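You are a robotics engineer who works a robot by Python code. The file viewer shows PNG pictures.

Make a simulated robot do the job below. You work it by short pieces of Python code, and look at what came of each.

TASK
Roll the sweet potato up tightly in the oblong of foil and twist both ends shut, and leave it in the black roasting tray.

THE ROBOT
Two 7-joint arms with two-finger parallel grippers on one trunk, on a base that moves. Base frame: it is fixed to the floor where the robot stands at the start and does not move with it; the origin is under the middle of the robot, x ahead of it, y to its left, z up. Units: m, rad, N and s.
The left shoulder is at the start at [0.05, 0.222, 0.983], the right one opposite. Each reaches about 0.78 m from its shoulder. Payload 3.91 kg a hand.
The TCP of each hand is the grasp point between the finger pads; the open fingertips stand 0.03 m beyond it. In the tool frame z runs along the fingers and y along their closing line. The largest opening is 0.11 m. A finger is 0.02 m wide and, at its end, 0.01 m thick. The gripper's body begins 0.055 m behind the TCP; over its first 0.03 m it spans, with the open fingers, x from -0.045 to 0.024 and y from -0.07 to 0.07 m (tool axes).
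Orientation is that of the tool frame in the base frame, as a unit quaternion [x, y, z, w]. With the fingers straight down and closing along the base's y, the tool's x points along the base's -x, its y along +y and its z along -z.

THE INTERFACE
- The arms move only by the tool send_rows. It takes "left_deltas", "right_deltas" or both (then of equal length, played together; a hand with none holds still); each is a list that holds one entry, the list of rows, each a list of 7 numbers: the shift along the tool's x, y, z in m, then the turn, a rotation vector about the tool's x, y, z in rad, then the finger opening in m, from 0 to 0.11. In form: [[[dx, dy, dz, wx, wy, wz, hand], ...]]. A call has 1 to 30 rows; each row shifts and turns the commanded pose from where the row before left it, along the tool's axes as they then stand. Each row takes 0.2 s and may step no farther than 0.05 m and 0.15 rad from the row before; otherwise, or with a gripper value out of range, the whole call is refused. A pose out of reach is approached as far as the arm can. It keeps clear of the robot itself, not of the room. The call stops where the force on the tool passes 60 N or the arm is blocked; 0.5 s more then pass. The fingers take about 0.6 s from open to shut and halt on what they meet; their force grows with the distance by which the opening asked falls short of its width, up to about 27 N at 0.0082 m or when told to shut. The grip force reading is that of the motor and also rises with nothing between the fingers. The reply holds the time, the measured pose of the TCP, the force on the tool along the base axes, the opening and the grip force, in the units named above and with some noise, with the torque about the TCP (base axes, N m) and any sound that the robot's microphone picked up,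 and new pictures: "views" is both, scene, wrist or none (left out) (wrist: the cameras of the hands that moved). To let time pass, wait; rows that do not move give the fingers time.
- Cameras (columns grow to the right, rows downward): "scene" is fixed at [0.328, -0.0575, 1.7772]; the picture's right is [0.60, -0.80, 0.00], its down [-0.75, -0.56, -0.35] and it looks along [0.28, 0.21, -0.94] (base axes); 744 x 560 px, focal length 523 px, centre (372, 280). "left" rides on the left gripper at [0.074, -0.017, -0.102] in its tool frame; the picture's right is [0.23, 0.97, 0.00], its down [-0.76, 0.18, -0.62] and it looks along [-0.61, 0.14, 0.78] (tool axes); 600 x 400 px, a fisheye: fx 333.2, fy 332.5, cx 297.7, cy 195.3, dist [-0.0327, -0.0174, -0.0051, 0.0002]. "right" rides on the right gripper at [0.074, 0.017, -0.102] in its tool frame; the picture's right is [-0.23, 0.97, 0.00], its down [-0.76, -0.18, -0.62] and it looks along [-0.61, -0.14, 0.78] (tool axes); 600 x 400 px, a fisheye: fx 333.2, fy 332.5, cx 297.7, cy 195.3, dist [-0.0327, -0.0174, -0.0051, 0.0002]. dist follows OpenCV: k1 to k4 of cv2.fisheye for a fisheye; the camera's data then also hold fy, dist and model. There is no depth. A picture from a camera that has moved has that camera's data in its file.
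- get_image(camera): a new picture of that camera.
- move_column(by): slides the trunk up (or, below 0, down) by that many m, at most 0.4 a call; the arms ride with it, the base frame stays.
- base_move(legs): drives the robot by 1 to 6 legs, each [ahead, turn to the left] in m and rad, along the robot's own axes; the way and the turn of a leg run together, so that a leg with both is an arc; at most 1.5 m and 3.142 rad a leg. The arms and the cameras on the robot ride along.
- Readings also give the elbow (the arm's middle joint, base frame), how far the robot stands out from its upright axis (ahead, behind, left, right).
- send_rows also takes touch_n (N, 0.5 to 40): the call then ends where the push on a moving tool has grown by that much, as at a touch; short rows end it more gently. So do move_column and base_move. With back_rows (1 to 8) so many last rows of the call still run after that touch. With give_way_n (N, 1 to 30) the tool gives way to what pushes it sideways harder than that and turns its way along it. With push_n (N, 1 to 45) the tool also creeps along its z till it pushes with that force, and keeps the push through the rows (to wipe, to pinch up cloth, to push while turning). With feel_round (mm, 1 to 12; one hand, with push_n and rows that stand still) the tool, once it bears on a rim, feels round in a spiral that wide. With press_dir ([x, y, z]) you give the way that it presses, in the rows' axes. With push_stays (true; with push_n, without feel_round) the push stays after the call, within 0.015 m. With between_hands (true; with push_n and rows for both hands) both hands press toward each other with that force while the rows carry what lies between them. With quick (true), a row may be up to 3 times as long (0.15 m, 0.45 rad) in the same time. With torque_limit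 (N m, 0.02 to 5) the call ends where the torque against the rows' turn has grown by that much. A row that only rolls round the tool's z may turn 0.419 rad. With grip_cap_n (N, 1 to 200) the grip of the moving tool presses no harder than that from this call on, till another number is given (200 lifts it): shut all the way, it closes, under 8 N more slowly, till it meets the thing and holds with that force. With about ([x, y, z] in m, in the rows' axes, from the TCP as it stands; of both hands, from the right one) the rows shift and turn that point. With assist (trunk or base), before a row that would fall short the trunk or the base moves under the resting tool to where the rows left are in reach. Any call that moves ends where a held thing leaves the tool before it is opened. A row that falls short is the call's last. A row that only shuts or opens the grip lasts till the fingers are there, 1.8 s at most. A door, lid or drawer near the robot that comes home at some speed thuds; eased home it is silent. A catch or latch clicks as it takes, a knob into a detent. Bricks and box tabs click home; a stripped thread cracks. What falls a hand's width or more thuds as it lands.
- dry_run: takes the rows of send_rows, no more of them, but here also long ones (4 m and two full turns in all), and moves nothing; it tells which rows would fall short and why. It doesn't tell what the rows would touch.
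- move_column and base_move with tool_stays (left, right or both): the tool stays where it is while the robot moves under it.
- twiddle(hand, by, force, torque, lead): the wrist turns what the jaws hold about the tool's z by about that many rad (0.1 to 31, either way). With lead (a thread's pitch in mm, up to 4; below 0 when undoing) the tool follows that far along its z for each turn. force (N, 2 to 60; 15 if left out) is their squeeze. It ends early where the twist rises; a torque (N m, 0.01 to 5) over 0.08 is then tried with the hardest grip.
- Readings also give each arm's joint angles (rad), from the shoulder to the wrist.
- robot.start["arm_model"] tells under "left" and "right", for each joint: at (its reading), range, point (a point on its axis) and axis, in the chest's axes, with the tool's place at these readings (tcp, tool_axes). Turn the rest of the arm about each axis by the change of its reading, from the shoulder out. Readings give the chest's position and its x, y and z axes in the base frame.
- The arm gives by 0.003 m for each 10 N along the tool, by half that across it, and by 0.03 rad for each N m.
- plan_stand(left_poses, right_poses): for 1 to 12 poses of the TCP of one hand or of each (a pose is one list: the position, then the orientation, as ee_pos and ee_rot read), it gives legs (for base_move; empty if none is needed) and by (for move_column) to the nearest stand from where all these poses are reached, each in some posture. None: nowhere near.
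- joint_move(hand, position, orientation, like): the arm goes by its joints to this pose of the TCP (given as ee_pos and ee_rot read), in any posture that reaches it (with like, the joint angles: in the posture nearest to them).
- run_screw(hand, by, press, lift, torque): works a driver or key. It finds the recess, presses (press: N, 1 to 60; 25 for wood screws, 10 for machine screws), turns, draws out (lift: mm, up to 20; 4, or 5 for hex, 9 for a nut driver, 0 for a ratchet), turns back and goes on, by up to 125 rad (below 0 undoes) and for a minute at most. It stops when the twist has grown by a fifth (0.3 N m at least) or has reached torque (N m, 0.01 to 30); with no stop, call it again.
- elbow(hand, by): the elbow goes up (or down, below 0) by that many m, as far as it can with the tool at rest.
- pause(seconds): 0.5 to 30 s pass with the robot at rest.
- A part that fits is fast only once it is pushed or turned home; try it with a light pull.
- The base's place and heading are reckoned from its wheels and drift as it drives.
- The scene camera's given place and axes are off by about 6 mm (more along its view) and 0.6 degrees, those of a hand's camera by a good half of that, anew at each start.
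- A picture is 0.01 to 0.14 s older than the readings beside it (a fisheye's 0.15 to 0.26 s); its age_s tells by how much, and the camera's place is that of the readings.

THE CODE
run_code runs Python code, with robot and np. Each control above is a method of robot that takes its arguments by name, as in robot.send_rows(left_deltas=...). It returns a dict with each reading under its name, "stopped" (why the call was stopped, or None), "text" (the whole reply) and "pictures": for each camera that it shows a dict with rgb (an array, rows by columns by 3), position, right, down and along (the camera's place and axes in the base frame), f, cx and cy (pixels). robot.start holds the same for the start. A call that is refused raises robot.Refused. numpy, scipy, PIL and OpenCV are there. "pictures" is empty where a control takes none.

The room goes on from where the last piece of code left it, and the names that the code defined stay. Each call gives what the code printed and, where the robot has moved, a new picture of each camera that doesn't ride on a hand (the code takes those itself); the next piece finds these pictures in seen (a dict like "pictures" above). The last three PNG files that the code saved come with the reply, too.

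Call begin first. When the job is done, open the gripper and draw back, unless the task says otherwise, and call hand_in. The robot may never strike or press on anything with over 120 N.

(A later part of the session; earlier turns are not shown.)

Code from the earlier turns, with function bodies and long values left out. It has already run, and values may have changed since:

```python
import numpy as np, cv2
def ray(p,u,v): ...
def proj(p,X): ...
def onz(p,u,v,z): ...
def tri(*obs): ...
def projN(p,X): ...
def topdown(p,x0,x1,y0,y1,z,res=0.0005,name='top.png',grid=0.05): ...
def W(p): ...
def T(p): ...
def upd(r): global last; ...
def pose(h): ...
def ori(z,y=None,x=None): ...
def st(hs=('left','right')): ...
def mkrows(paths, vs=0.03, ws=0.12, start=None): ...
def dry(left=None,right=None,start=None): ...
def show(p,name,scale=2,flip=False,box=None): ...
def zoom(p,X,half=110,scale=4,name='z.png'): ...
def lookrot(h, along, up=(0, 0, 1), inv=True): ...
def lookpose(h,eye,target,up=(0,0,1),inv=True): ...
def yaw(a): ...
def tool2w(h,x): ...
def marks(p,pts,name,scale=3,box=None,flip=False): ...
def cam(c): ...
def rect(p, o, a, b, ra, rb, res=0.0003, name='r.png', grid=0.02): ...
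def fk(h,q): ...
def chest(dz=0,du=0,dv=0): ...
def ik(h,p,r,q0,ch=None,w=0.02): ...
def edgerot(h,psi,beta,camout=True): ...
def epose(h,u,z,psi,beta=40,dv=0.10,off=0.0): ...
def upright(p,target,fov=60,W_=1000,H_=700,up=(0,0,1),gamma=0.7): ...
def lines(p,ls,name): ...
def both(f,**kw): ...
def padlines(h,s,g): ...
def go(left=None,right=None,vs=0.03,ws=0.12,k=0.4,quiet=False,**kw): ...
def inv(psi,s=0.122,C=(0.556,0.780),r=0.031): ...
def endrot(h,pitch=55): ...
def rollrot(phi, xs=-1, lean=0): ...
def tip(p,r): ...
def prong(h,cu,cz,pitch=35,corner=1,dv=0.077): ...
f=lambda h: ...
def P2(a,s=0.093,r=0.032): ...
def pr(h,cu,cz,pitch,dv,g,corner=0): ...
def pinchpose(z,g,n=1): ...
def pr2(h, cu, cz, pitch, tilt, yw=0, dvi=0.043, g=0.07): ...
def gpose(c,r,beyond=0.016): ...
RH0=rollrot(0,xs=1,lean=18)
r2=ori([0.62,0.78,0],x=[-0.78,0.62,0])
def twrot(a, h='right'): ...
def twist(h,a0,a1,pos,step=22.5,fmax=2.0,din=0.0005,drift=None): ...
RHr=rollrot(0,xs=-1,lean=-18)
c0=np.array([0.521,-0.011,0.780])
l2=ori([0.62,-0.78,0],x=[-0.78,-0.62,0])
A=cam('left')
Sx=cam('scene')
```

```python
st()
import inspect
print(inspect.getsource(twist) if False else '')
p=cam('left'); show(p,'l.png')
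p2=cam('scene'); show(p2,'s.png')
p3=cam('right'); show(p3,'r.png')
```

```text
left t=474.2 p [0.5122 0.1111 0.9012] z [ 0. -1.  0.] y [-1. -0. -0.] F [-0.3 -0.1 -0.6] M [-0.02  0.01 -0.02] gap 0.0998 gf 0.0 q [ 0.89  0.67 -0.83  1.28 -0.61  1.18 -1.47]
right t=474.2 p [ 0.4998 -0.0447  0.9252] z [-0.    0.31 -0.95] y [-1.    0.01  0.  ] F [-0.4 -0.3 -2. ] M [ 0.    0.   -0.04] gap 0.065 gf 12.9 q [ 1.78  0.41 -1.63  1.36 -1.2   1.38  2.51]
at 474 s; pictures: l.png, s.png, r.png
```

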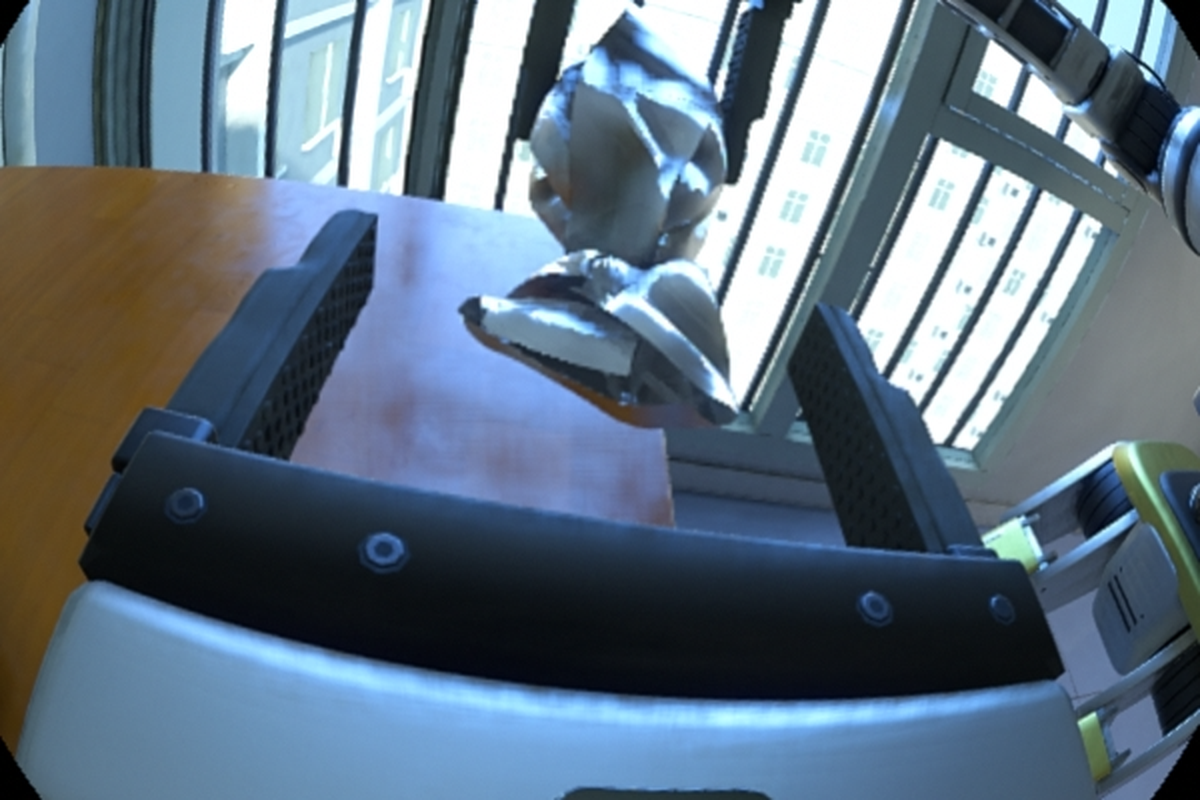

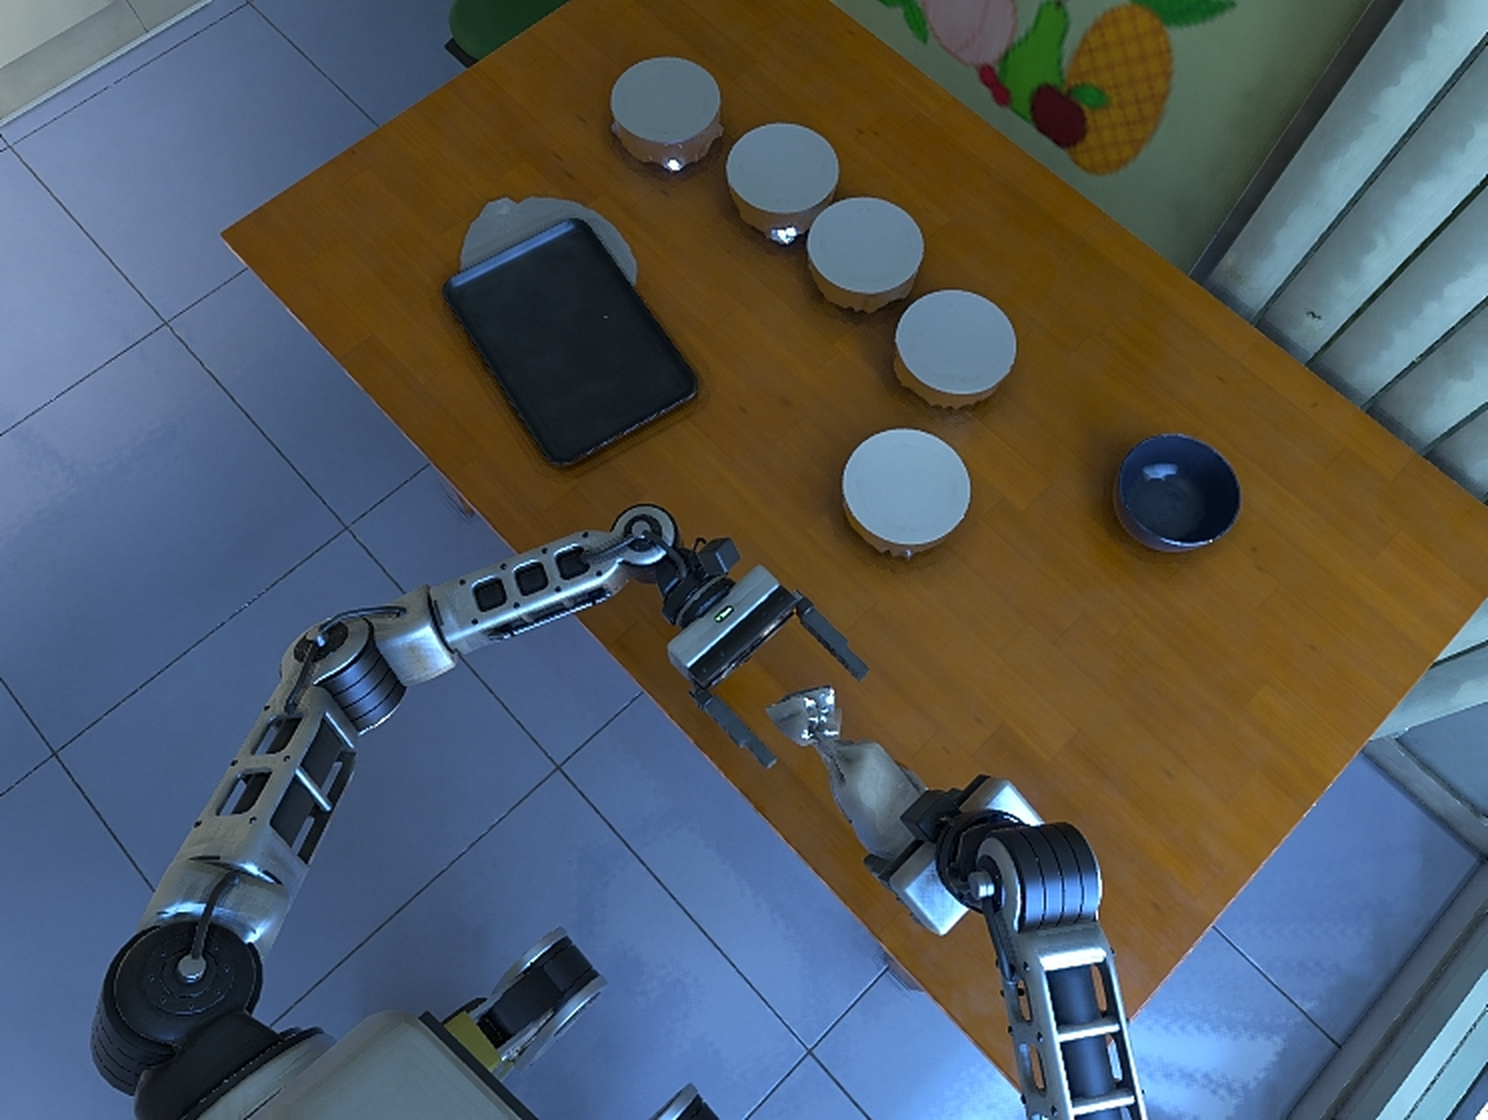

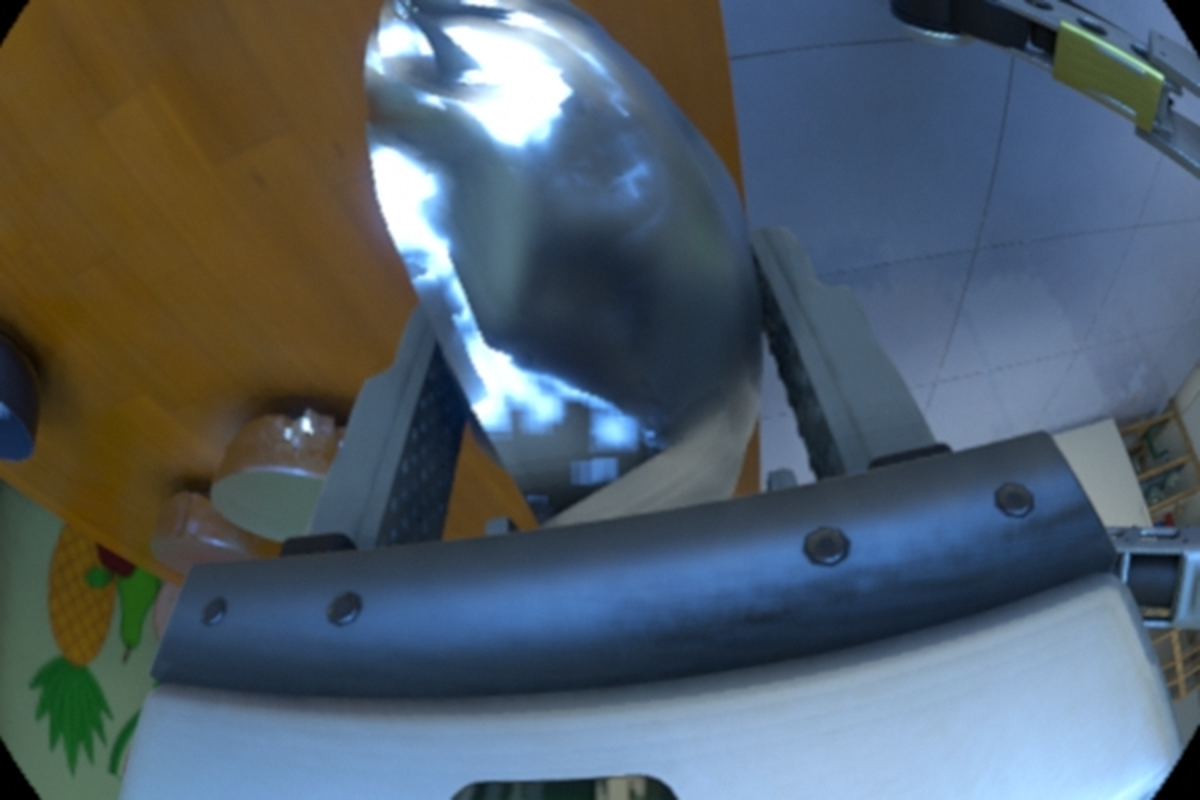

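```python
r0=twrot(0,'left'); pos=np.array([0.508,0.110,0.901])
go(left=[(pos,r0,0.08,3),(None,None,0.02,8),(None,None,0.0,3),(None,None,0.0,3)])
st()
p=cam('left'); show(p,'l.png')
p2=cam('scene'); lines(upright(p2,np.array([0.50,0.03,0.90]),22),[],'s.png')
```

```text
left t=484.8 p [0.5081 0.1108 0.9024] z [ 0. -1. -0.] y [-1.   -0.    0.01] F [ 0.9 -0.1  0.4] M [ 0.02 -0.04  0.01] gap 0.0021 gf 18.4 q [ 0.89  0.68 -0.83  1.31 -0.61  1.17 -1.46]
left t=484.8 p [0.5081 0.1108 0.9024] z [ 0. -1. -0.] y [-1.   -0.    0.01] F [ 0.9 -0.1  0.4] M [ 0.02 -0.04  0.01] gap 0.0021 gf 18.4 q [ 0.89  0.68 -0.83  1.31 -0.61  1.17 -1.46]
right t=484.8 p [ 0.4999 -0.0448  0.9252] z [-0.    0.31 -0.95] y [-1.    0.01  0.  ] F [-0.6 -0.4 -2.9] M [-0.03 -0.01  0.  ] gap 0.065 gf 12.7 q [ 1.78  0.41 -1.63  1.36 -1.2   1.38  2.51]
at 485 s; pictures: scene, l.png, s.png
```

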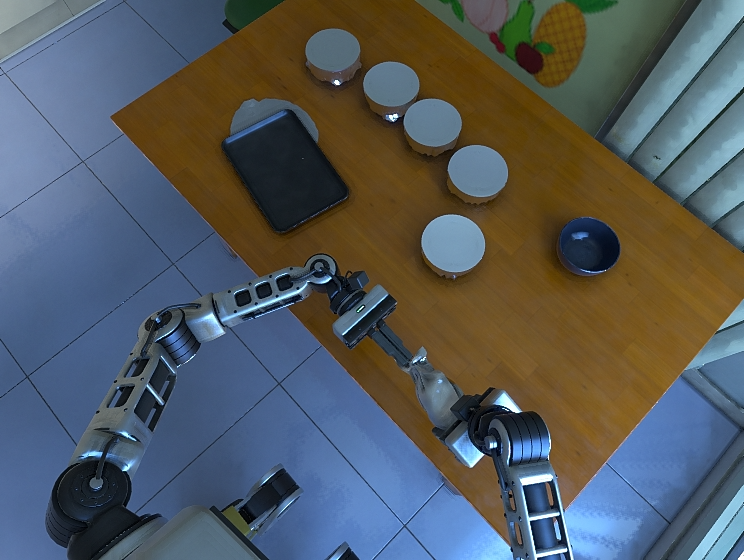

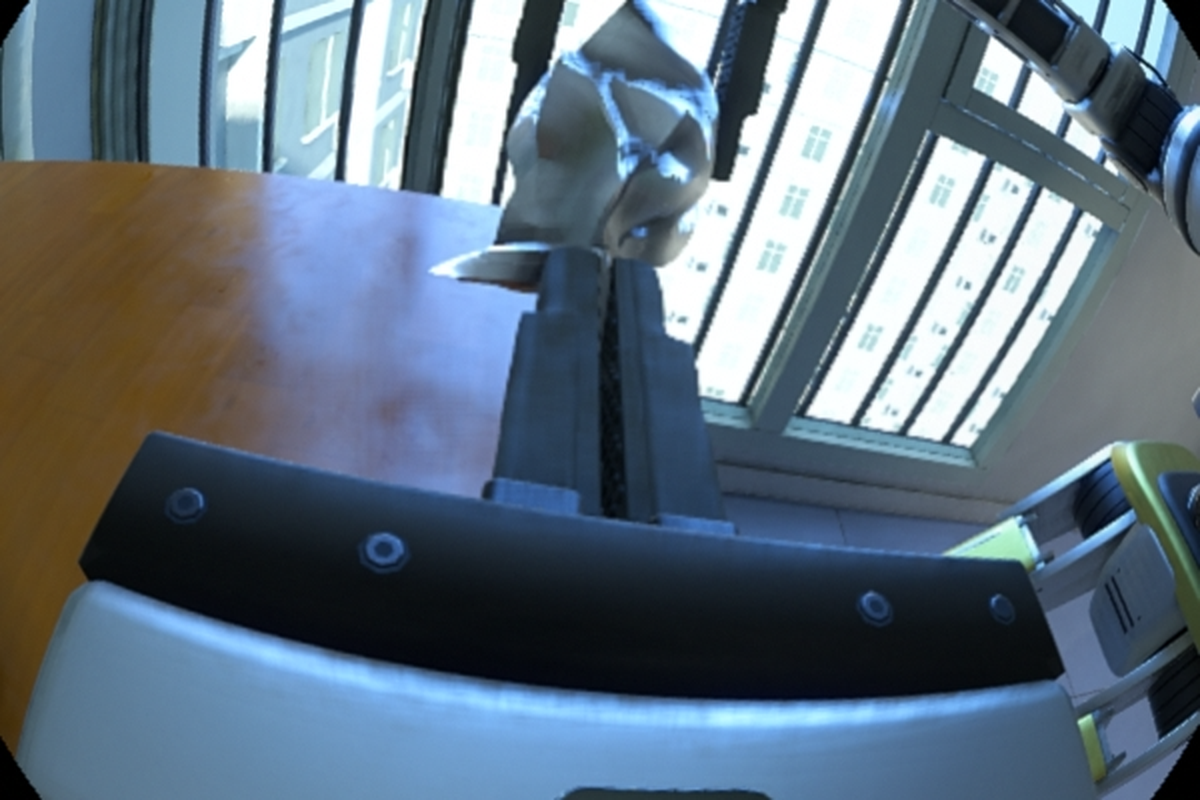

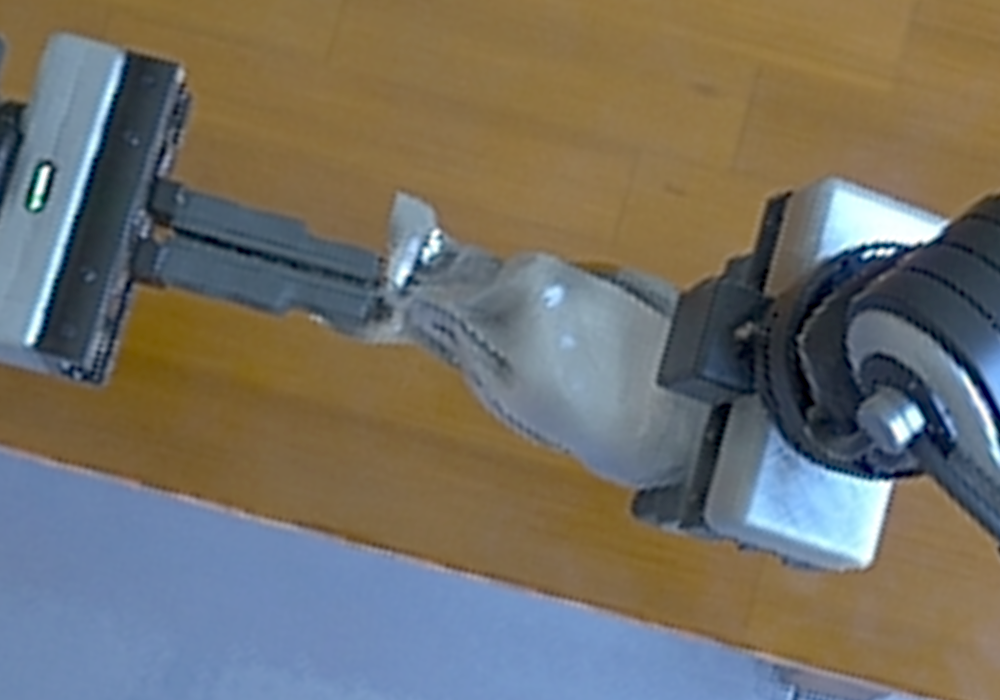

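```python
go(left=[(None,None,0.10,6),(np.array([0.508,0.14,0.901]),None,0.10,4)])
p=cam('left'); show(p,'l.png')
p2=cam('scene'); lines(upright(p2,np.array([0.50,0.03,0.90]),22),[],'s.png')
topdown(p2,0.42,0.60,-0.08,0.20,0.90,0.0003,'t.png',0.02)
```

```text
left t=488.0 p [0.5084 0.1396 0.9001] z [ 0.   -1.   -0.01] y [-1. -0.  0.] F [0.3 0.7 0.3] M [ 0.03 -0.01 -0.01] gap 0.1003 gf 0.1 q [ 0.88  0.72 -0.8   1.27 -0.59  1.24 -1.48]
at 488 s; pictures: scene, l.png, s.png, t.png
```

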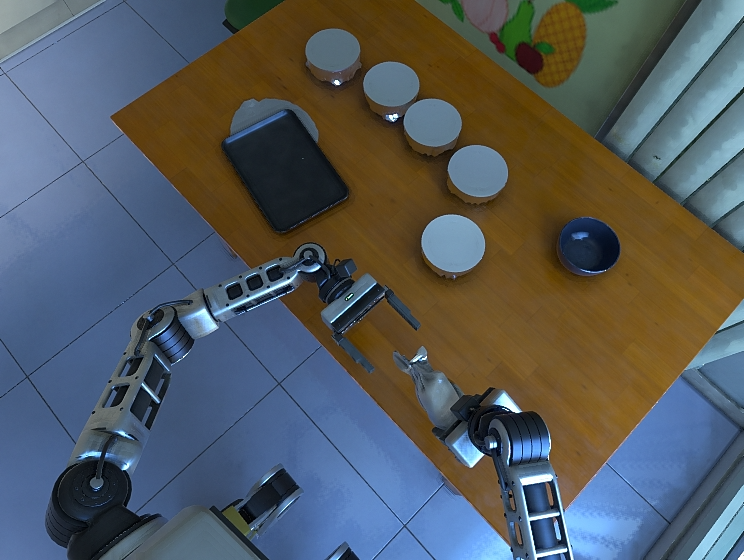

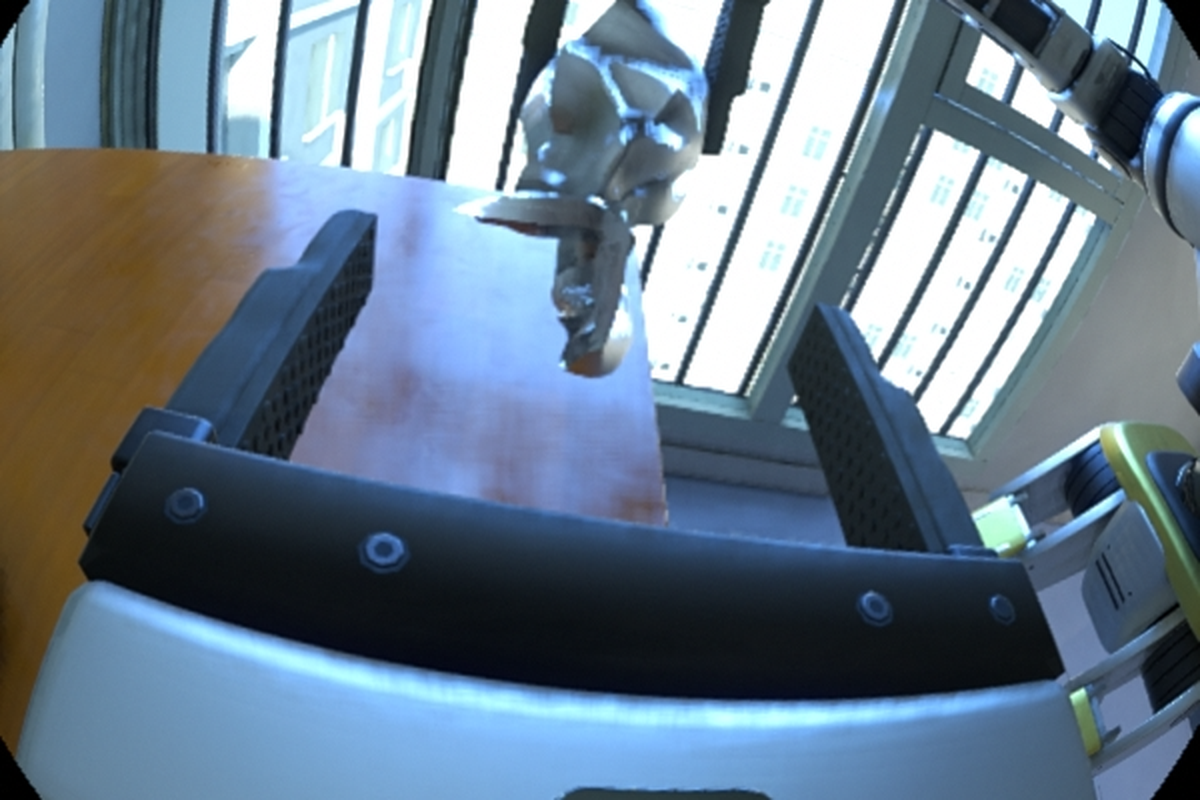

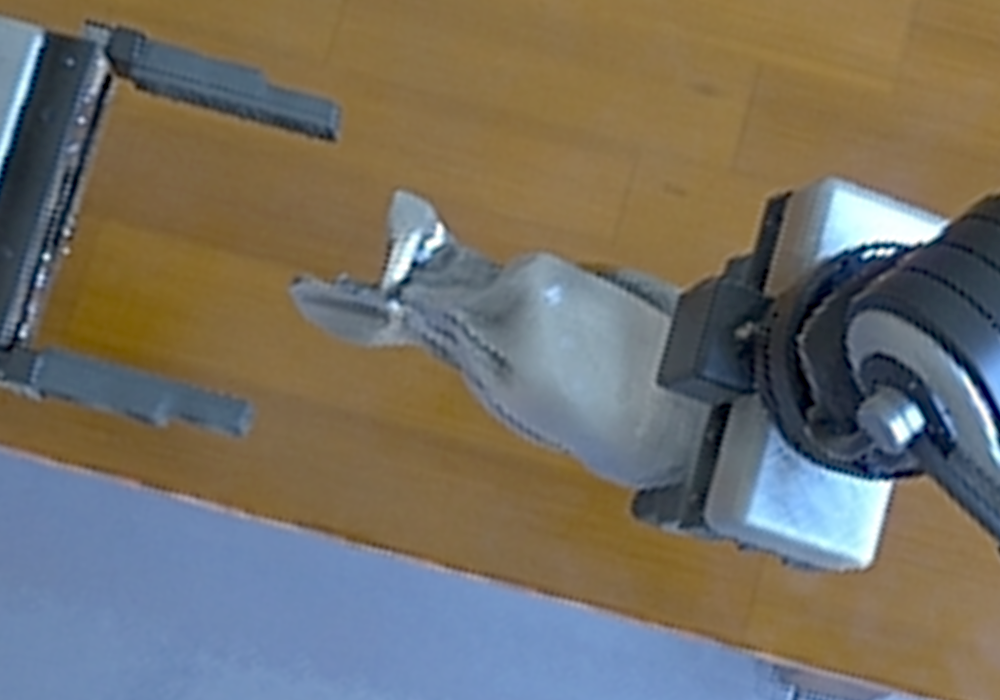

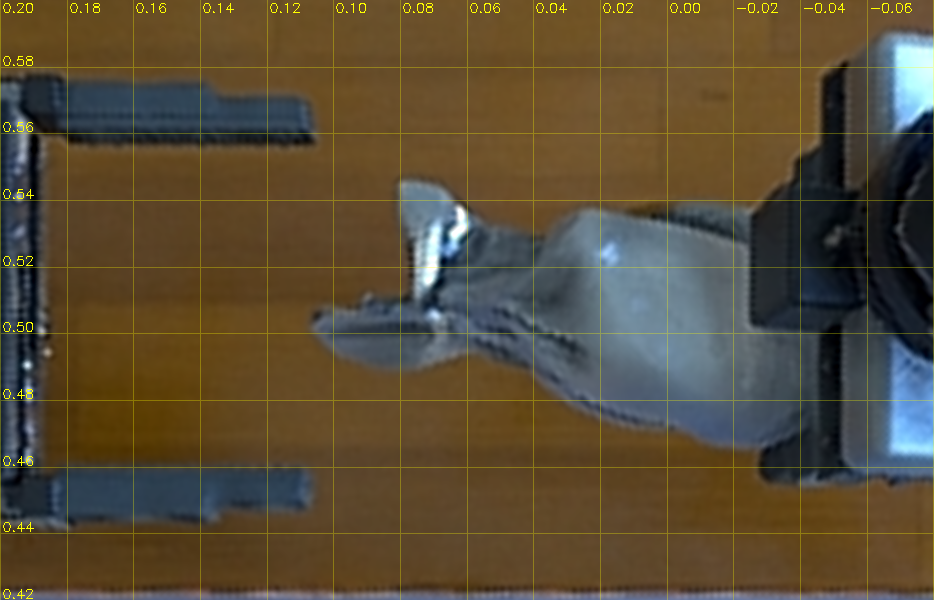

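```python
lines(upright(p,np.array([0.51,0.07,0.90]),50),[],'l.png')
def rayv(p,px,v):
    a=onz(p,px,0.9); c=np.array(p['position']); d=a-c
    return c+d*(v-c[1])/d[1]
print(p.keys())
```

```text
dict_keys(['position', 'right', 'down', 'along', 'f', 'cx', 'cy', 'fy', 'dist', 'model', 'age_s', 'rgb'])
at 488 s; pictures: l.png
```

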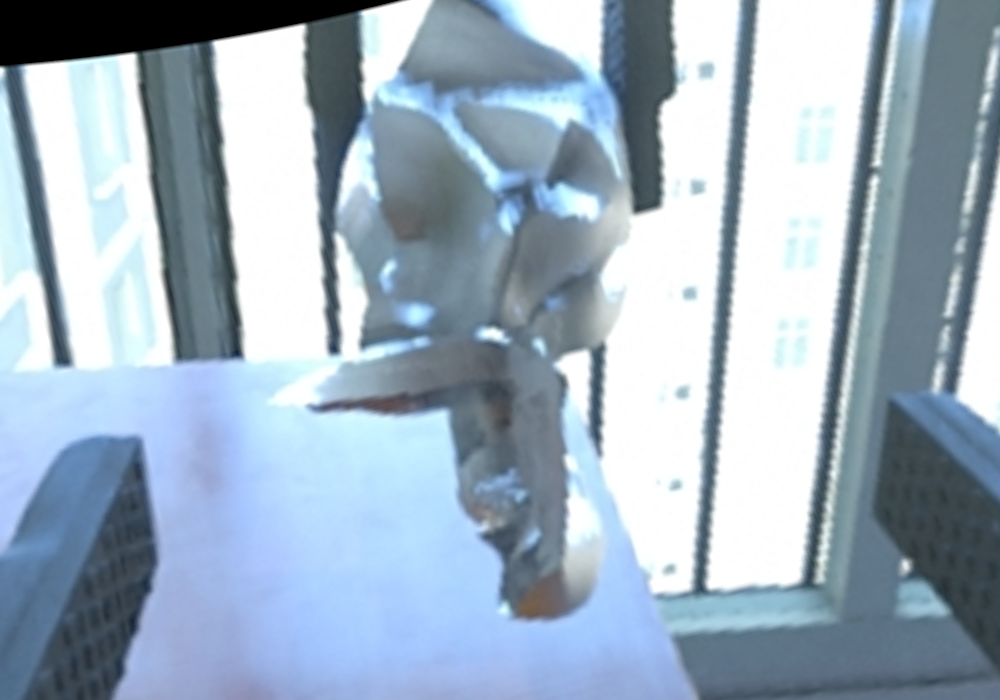

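```python
pA=p
uA=upright(pA,np.array([0.51,0.07,0.90]),50)
rB=ori([0,-np.cos(np.radians(40)),-np.sin(np.radians(40))],y=[-1,0,0])
go(left=[(np.array([0.51,0.16,0.92]),None,0.10),(np.array([0.51,0.125,0.935]),rB,0.10)])
pB=cam('left'); uB=upright(pB,np.array([0.51,0.07,0.90]),50,up=(0,-1,0.3)); lines(uB,[],'l.png')
topdown(pB,0.45,0.57,-0.0,0.14,0.90,0.00016,'t.png',0.01)
```

```text
left t=489.8 p [0.5102 0.1264 0.9361] z [ 0.01 -0.77 -0.64] y [-1.   -0.   -0.01] F [ 0.   0.  -1.5] M [-0.    0.02  0.  ] gap 0.1003 gf 0.0 q [ 1.36  0.76 -1.13  1.42 -1.07  1.32 -0.96]
at 490 s; pictures: scene, l.png, t.png
```

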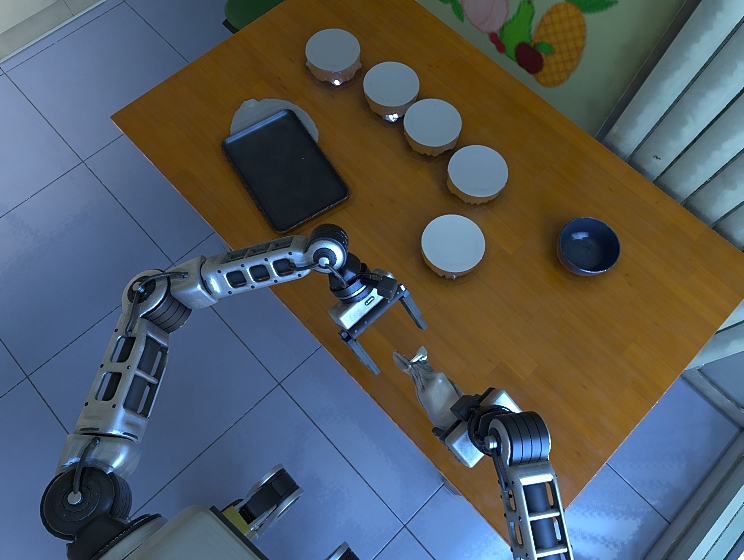

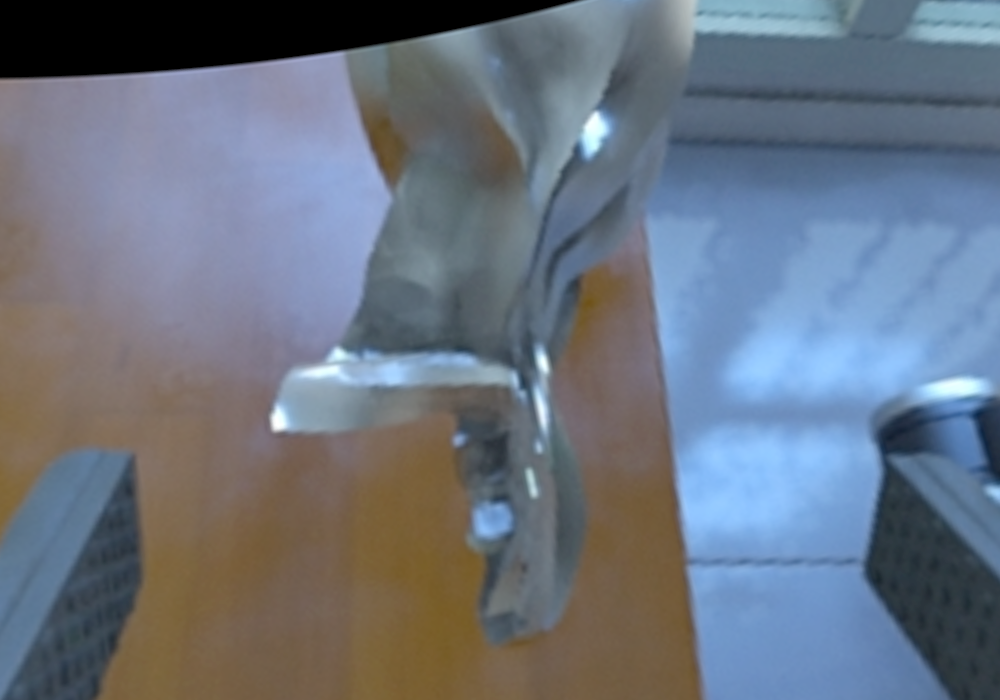

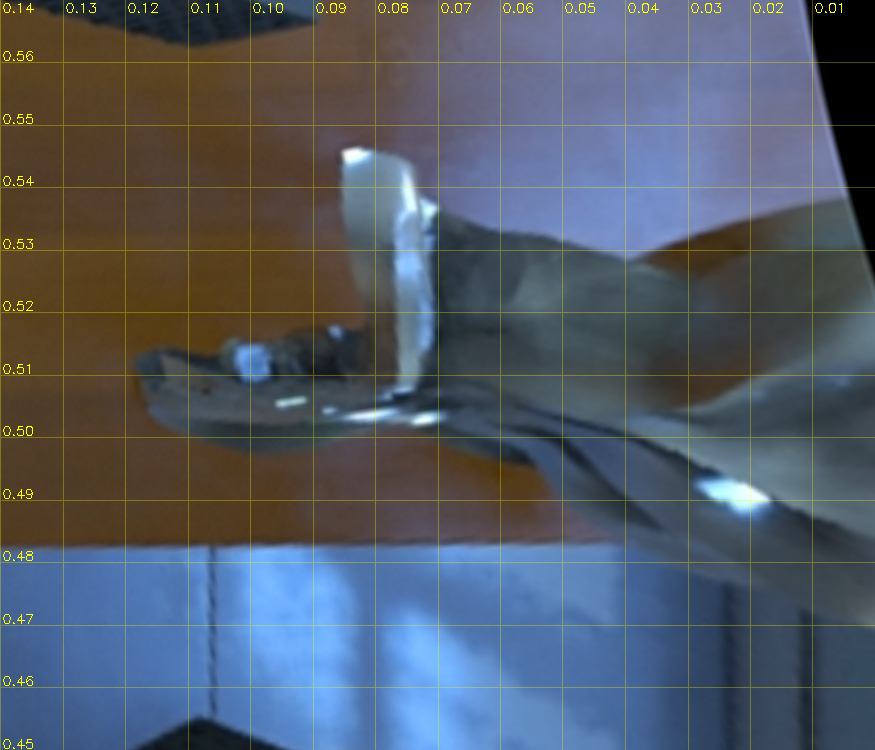

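```python
for a,b in [((270,403),(275,432)),((510,612),(495,643)),((500,492),(490,520)),((490,335),(520,378)),((360,352),(335,352))]:
    print(tri((uA,)+a,(uB,)+b))
```

```text
(array([0.5468, 0.085 , 0.8988]), [array([ 6.8, -0.1]), array([-6.9,  0.3])])
(array([0.5114, 0.1123, 0.8767]), [array([10.2, -1. ]), array([-9. , -0.3])])
(array([0.5118, 0.0945, 0.8862]), [array([ 4.5, -0.4]), array([-4.2, -0.2])])
(array([0.5101, 0.0787, 0.9065]), [array([14.7, -1.6]), array([-15.4,  -0.3])])
(array([0.5354, 0.0719, 0.9015]), [array([-9. , -0.1]), array([9.4, 0.4])])
at 490 s; pictures: none, as the robot has not moved
```

```python
print(RH0.as_matrix().round(2) if hasattr(RH0,'as_matrix') else RH0)
P0=np.array([0.51,0.19,0.97])
rm=ori([0,-np.cos(np.radians(60)),-np.sin(np.radians(60))],y=[-1,0,0])
from scipy.spatial.transform import Rotation as Rot
def spin(r,deg): return r*Rot.from_rotvec([0,0,np.radians(deg)])
wp=[(P0,rm,0.08),(None,spin(rm,60),None),(None,spin(rm,120),None),(None,spin(rm,180),None),(np.array([0.512,0.085,0.96]),RH0,0.08)]
print(dry(left=wp))
```

```text
[[ 0.    1.    0.  ]
 [ 0.95  0.   -0.31]
 [-0.31  0.   -0.95]]
left hand would fall short: row 6, 7, 8 (row 6: joint 7 at its end (1 is at the shoulder); short by 0.0 m and 0.471 rad; another posture of the arm reaches the last pose; with assist the robot looks for a place from which the rows are in reach)
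{'stopped': None, 'text': 'left hand would fall short: row 6, 7, 8 (row 6: joint 7 at its end (1 is at the shoulder); short by 0.0 m and 0.471 rad; another posture of the arm reaches the last pose; with assist the robot looks for a place from which the rows are in reach)', 'left hand would fall short': 'row 6, 7, 8 (row 6: joint 7 at its end (1 is at the shoulder); short by 0.0 m and 0.471 rad; another posture of the arm reaches the last pose; with assist the robot looks for a place from which the rows are in reach)', 'pictures': {}}
at 490 s; pictures: scene
```

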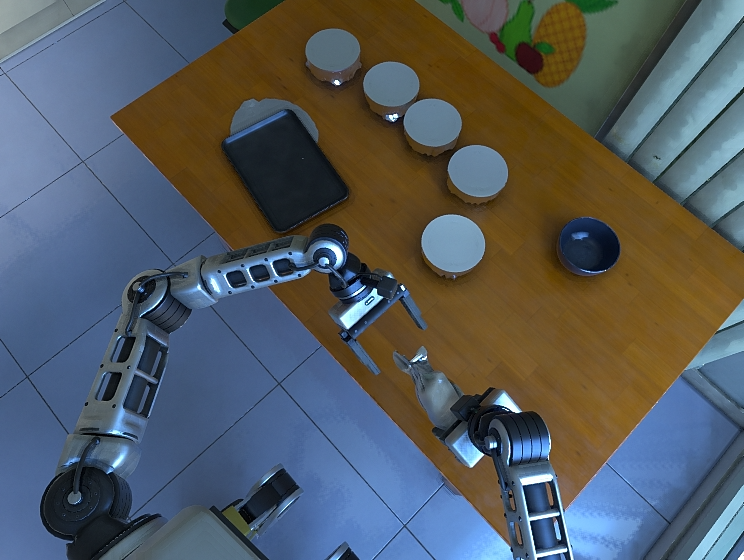

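```python
wp=[(P0,rm,0.08),(None,spin(rm,-60),None),(None,spin(rm,-120),None),(None,spin(rm,-180),None),(np.array([0.512,0.085,0.96]),RH0,0.08)]
d=dry(left=wp)
if 'short' not in d['text']:
    go(left=wp)
    pB=cam('left'); uB=upright(pB,np.array([0.51,0.07,0.90]),60,up=(0,-1,0.3)); lines(uB,[],'l.png')
    topdown(pB,0.45,0.57,-0.0,0.14,0.90,0.00016,'t.png',0.01)
```

```text
every row is in reach
left t=497.8 p [0.5128 0.0829 0.9603] z [ 0.   -0.31 -0.95] y [ 1. -0.  0.] F [ 0.1 -0.7 -0.4] M [ 0.01  0.02 -0.02] gap 0.0801 gf 0.1 q [ 1.82  0.47 -1.58  1.29 -1.18  1.5   2.41]
at 498 s; pictures: scene, l.png, t.png
```

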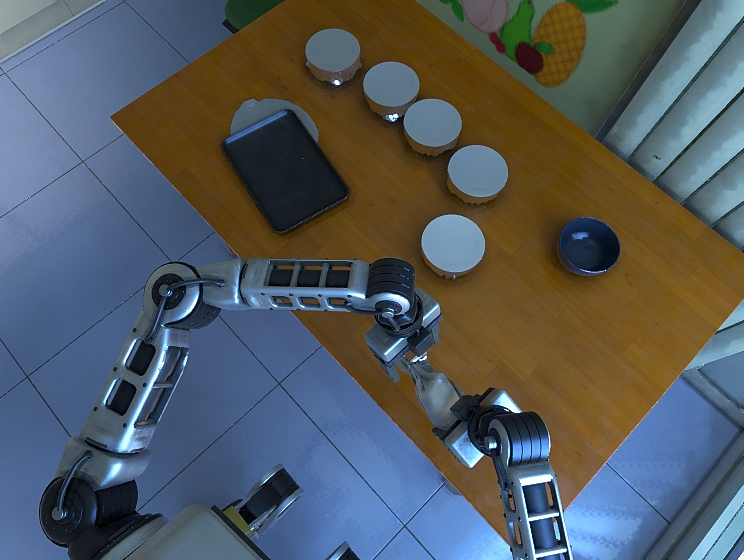

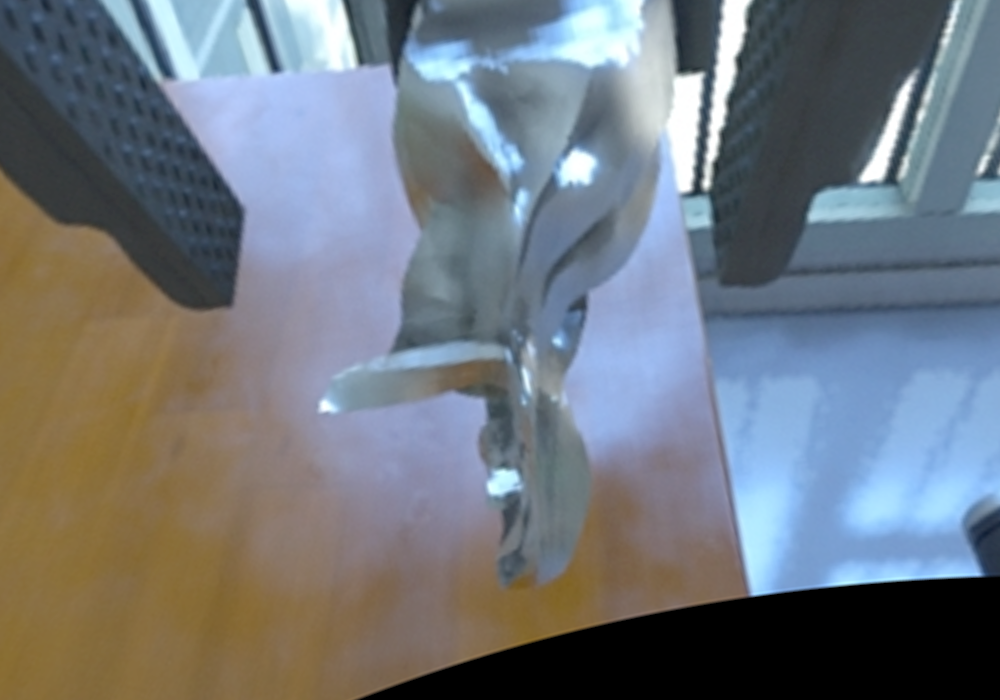

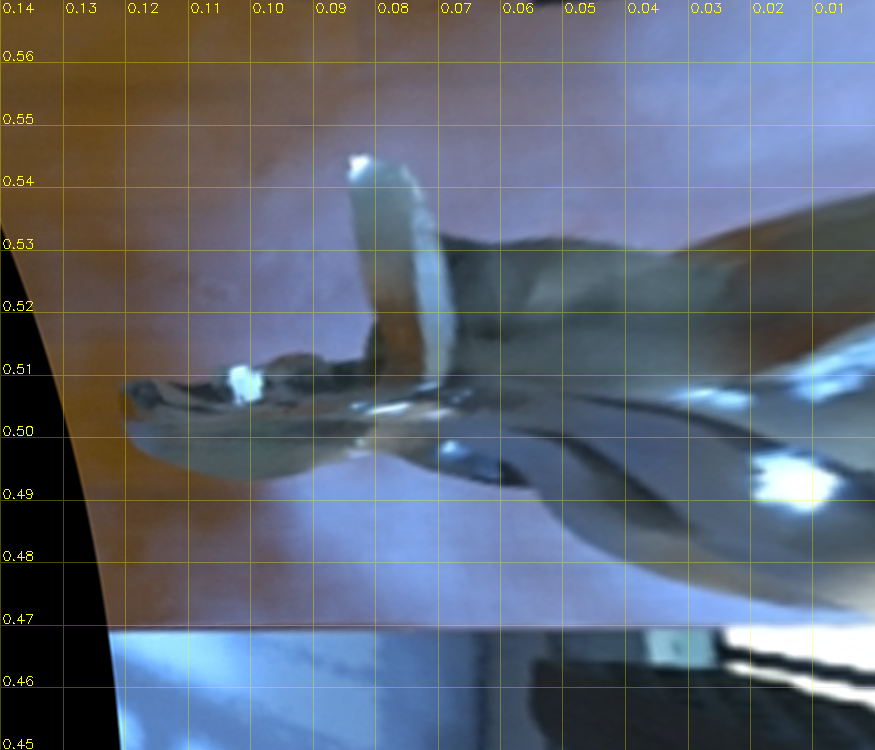

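```python
c=np.array([0.507,0.056,0.90])
tp=gpose(c,RH0,beyond=0.025); print(tp)
go(left=[(tp+np.array([0,0.01,0.032]),RH0,0.085),(tp,RH0,0.085,4),(None,None,0.045,5),(None,None,0.02,5)])
pB=cam('left'); uB=upright(pB,np.array([0.51,0.07,0.90]),60,up=(0,-1,0.3)); lines(uB,[],'l.png')
```

```text
(array([0.507 , 0.0575, 0.9048]), Rotation.from_matrix(array([[ 0.    ,  1.    ,  0.    ],
                            [ 0.9511,  0.    , -0.309 ],
                            [-0.309 ,  0.    , -0.9511]])))
Traceback (most recent call last):
  File "code86", line 3, in <module>
    go(left=[(tp+np.array([0,0.01,0.032]),RH0,0.085),(tp,RH0,0.085,4),(None,None,0.045,5),(None,None,0.02,5)])
              ~~^~~~~~~~~~~~~~~~~~~~~~~~~
ValueError: setting an array element with a sequence. The requested array has an inhomogeneous shape after 1 dimensions. The detected shape was (2,) + inhomogeneous part.
at 498 s; pictures: none, as the robot has not moved
```

```python
tp=gpose(c,RH0,beyond=0.025)[0]
go(left=[(tp+np.array([0,0.01,0.032]),RH0,0.085),(tp,RH0,0.085,4),(None,None,0.045,5),(None,None,0.02,5)])
pB=cam('left'); uB=upright(pB,np.array([0.51,0.07,0.90]),60,up=(0,-1,0.3)); lines(uB,[],'l.png')
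```

```text
left t=502.2 p [0.506  0.0574 0.9049] z [-0.   -0.31 -0.95] y [ 1. -0.  0.] F [-0.3  0.1 -0.4] M [ 0.01  0.01 -0.02] gap 0.0193 gf 1.6 q [ 1.74  0.44 -1.62  1.35 -1.24  1.38  2.47]
at 503 s; pictures: scene, l.png
```

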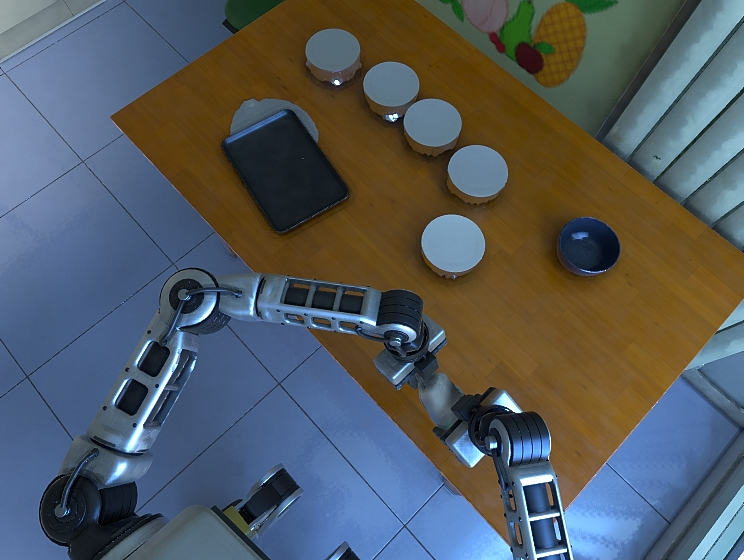

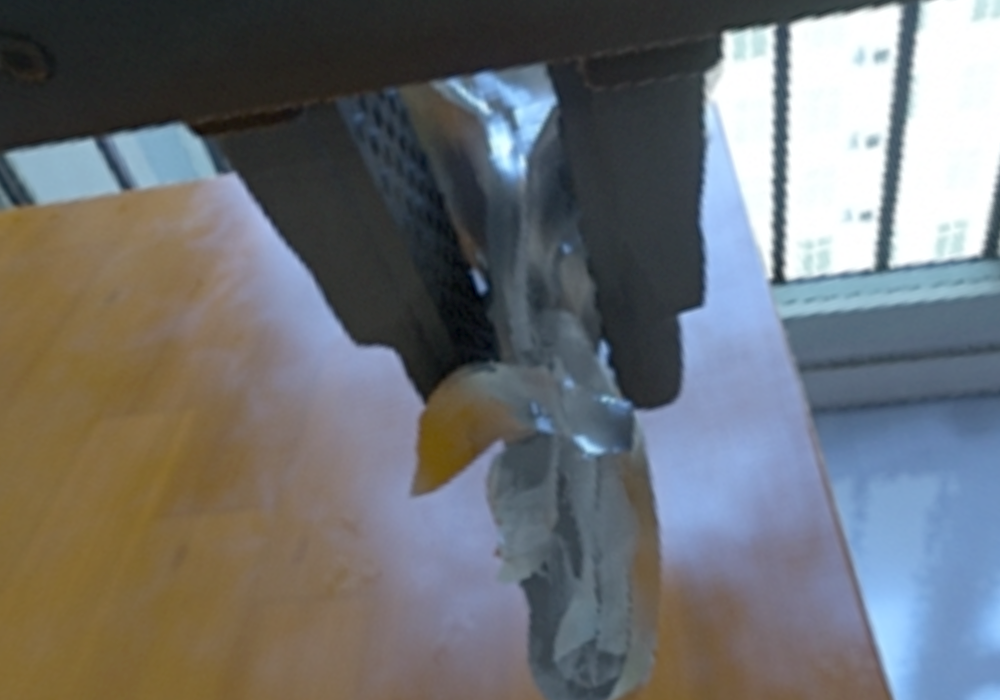

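```python
go(left=[(tp+np.array([0,0.010,-0.002]),RH0,0.02,5)])
go(left=[(tp+np.array([0,0.022,-0.004]),RH0,0.02,5)])
st()
pB=cam('left'); uB=upright(pB,np.array([0.51,0.09,0.895]),60,up=(0,-1,0.3)); lines(uB,[],'l.png')
```

```text
left t=503.9 p [0.5071 0.0674 0.9026] z [ 0.   -0.31 -0.95] y [ 1. -0.  0.] F [-0.8 -1.1  0.4] M [ 0.01 -0.04 -0.06] gap 0.0195 gf 0.1 q [ 1.73  0.47 -1.62  1.36 -1.24  1.38  2.45]
left t=505.3 p [0.5072 0.0787 0.9018] z [ 0.   -0.31 -0.95] y [ 1. -0.  0.] F [ 0.5 -0.7 -0.8] M [0. 0. 0.] gap 0.0195 gf 0.6 q [ 1.73  0.5  -1.62  1.38 -1.24  1.38  2.44]
left t=505.3 p [0.5072 0.0787 0.9018] z [ 0.   -0.31 -0.95] y [ 1. -0.  0.] F [ 0.5 -0.7 -0.8] M [0. 0. 0.] gap 0.0195 gf 0.6 q [ 1.73  0.5  -1.62  1.38 -1.24  1.38  2.44]
right t=505.3 p [ 0.5009 -0.0442  0.9255] z [-0.    0.31 -0.95] y [-1.  0.  0.] F [-0.9  0.9 -2.3] M [ 0.03  0.02 -0.04] gap 0.065 gf 12.9 q [ 1.78  0.41 -1.62  1.35 -1.21  1.39  2.5 ]
at 505 s; pictures: scene, l.png
```

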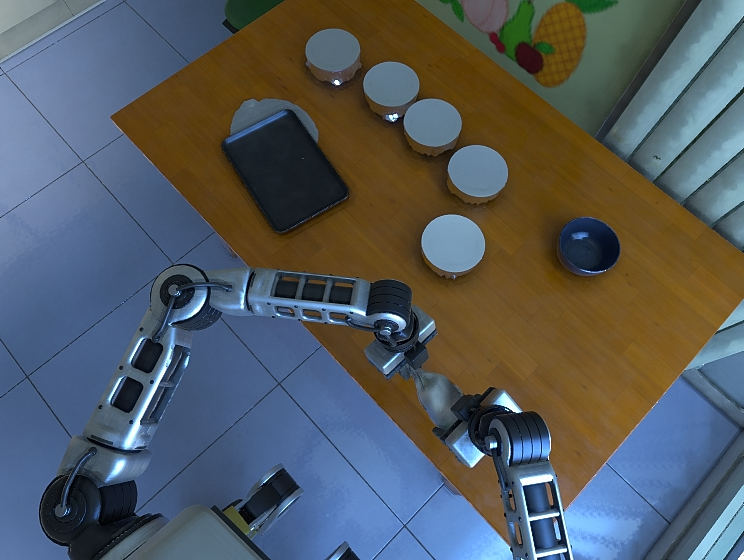

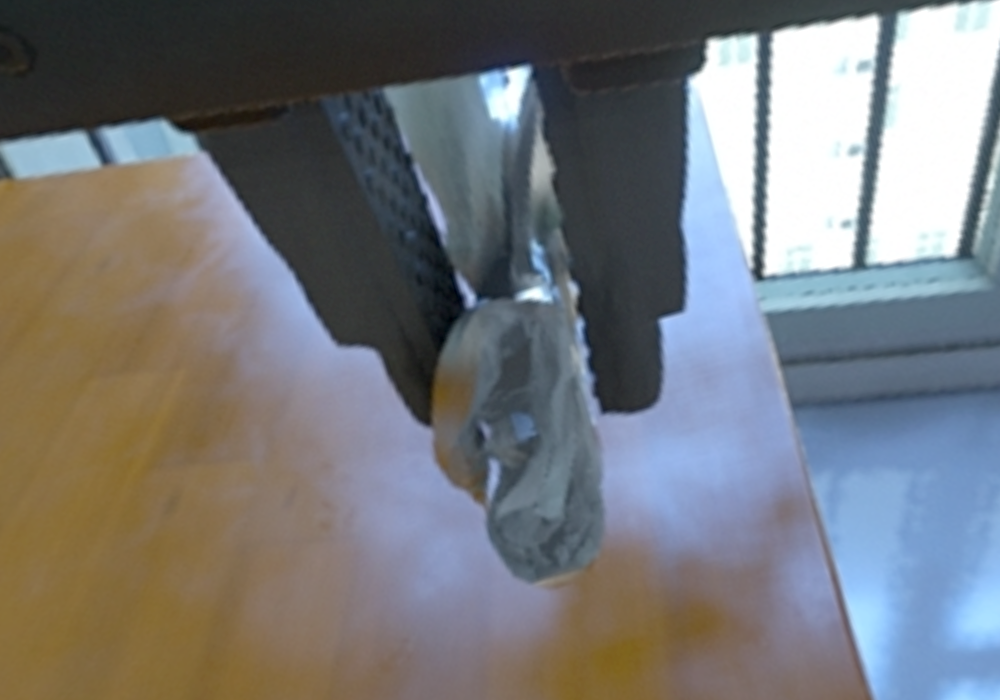

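```python
go(left=[(None,None,0.0,5),(None,None,0.0,3)])
go(left=[(None,None,0.016,4),(tp+np.array([0,0.036,-0.008]),RH0,0.016,5),(None,None,0.0,5),(None,None,0.0,3)])
go(left=[(None,None,0.07,5),(np.array([0.508,0.11,0.95]),RH0,0.07,5)])
pB=cam('left'); uB=upright(pB,np.array([0.51,0.07,0.895]),55,up=(0,-1,0.3)); lines(uB,[],'l.png')
topdown(pB,0.45,0.57,-0.0,0.14,0.90,0.00016,'t.png',0.01)
```

```text
left t=508.1 p [0.5073 0.078  0.8995] z [ 0.   -0.31 -0.95] y [ 1.    0.01 -0.  ] F [-0.4 -0.2  0.1] M [-0.01 -0.02  0.  ] gap 0.0021 gf 26.9 q [ 1.73  0.5  -1.62  1.38 -1.24  1.38  2.44]
left t=513.1 p [0.5066 0.0935 0.8972] z [ 0.   -0.31 -0.95] y [1. 0. 0.] F [0.2 0.2 0.2] M [-0.01  0.01  0.02] gap 0.0021 gf 27.3 q [ 1.72  0.54 -1.62  1.4  -1.25  1.38  2.43]
left t=516.2 p [0.507  0.111  0.9513] z [ 0.   -0.31 -0.95] y [1. 0. 0.] F [0.2 0.2 0. ] M [-0.01  0.03  0.02] gap 0.0703 gf 0.1 q [ 1.8   0.56 -1.58  1.36 -1.19  1.5   2.4 ]
at 516 s; pictures: scene, l.png, t.png
```

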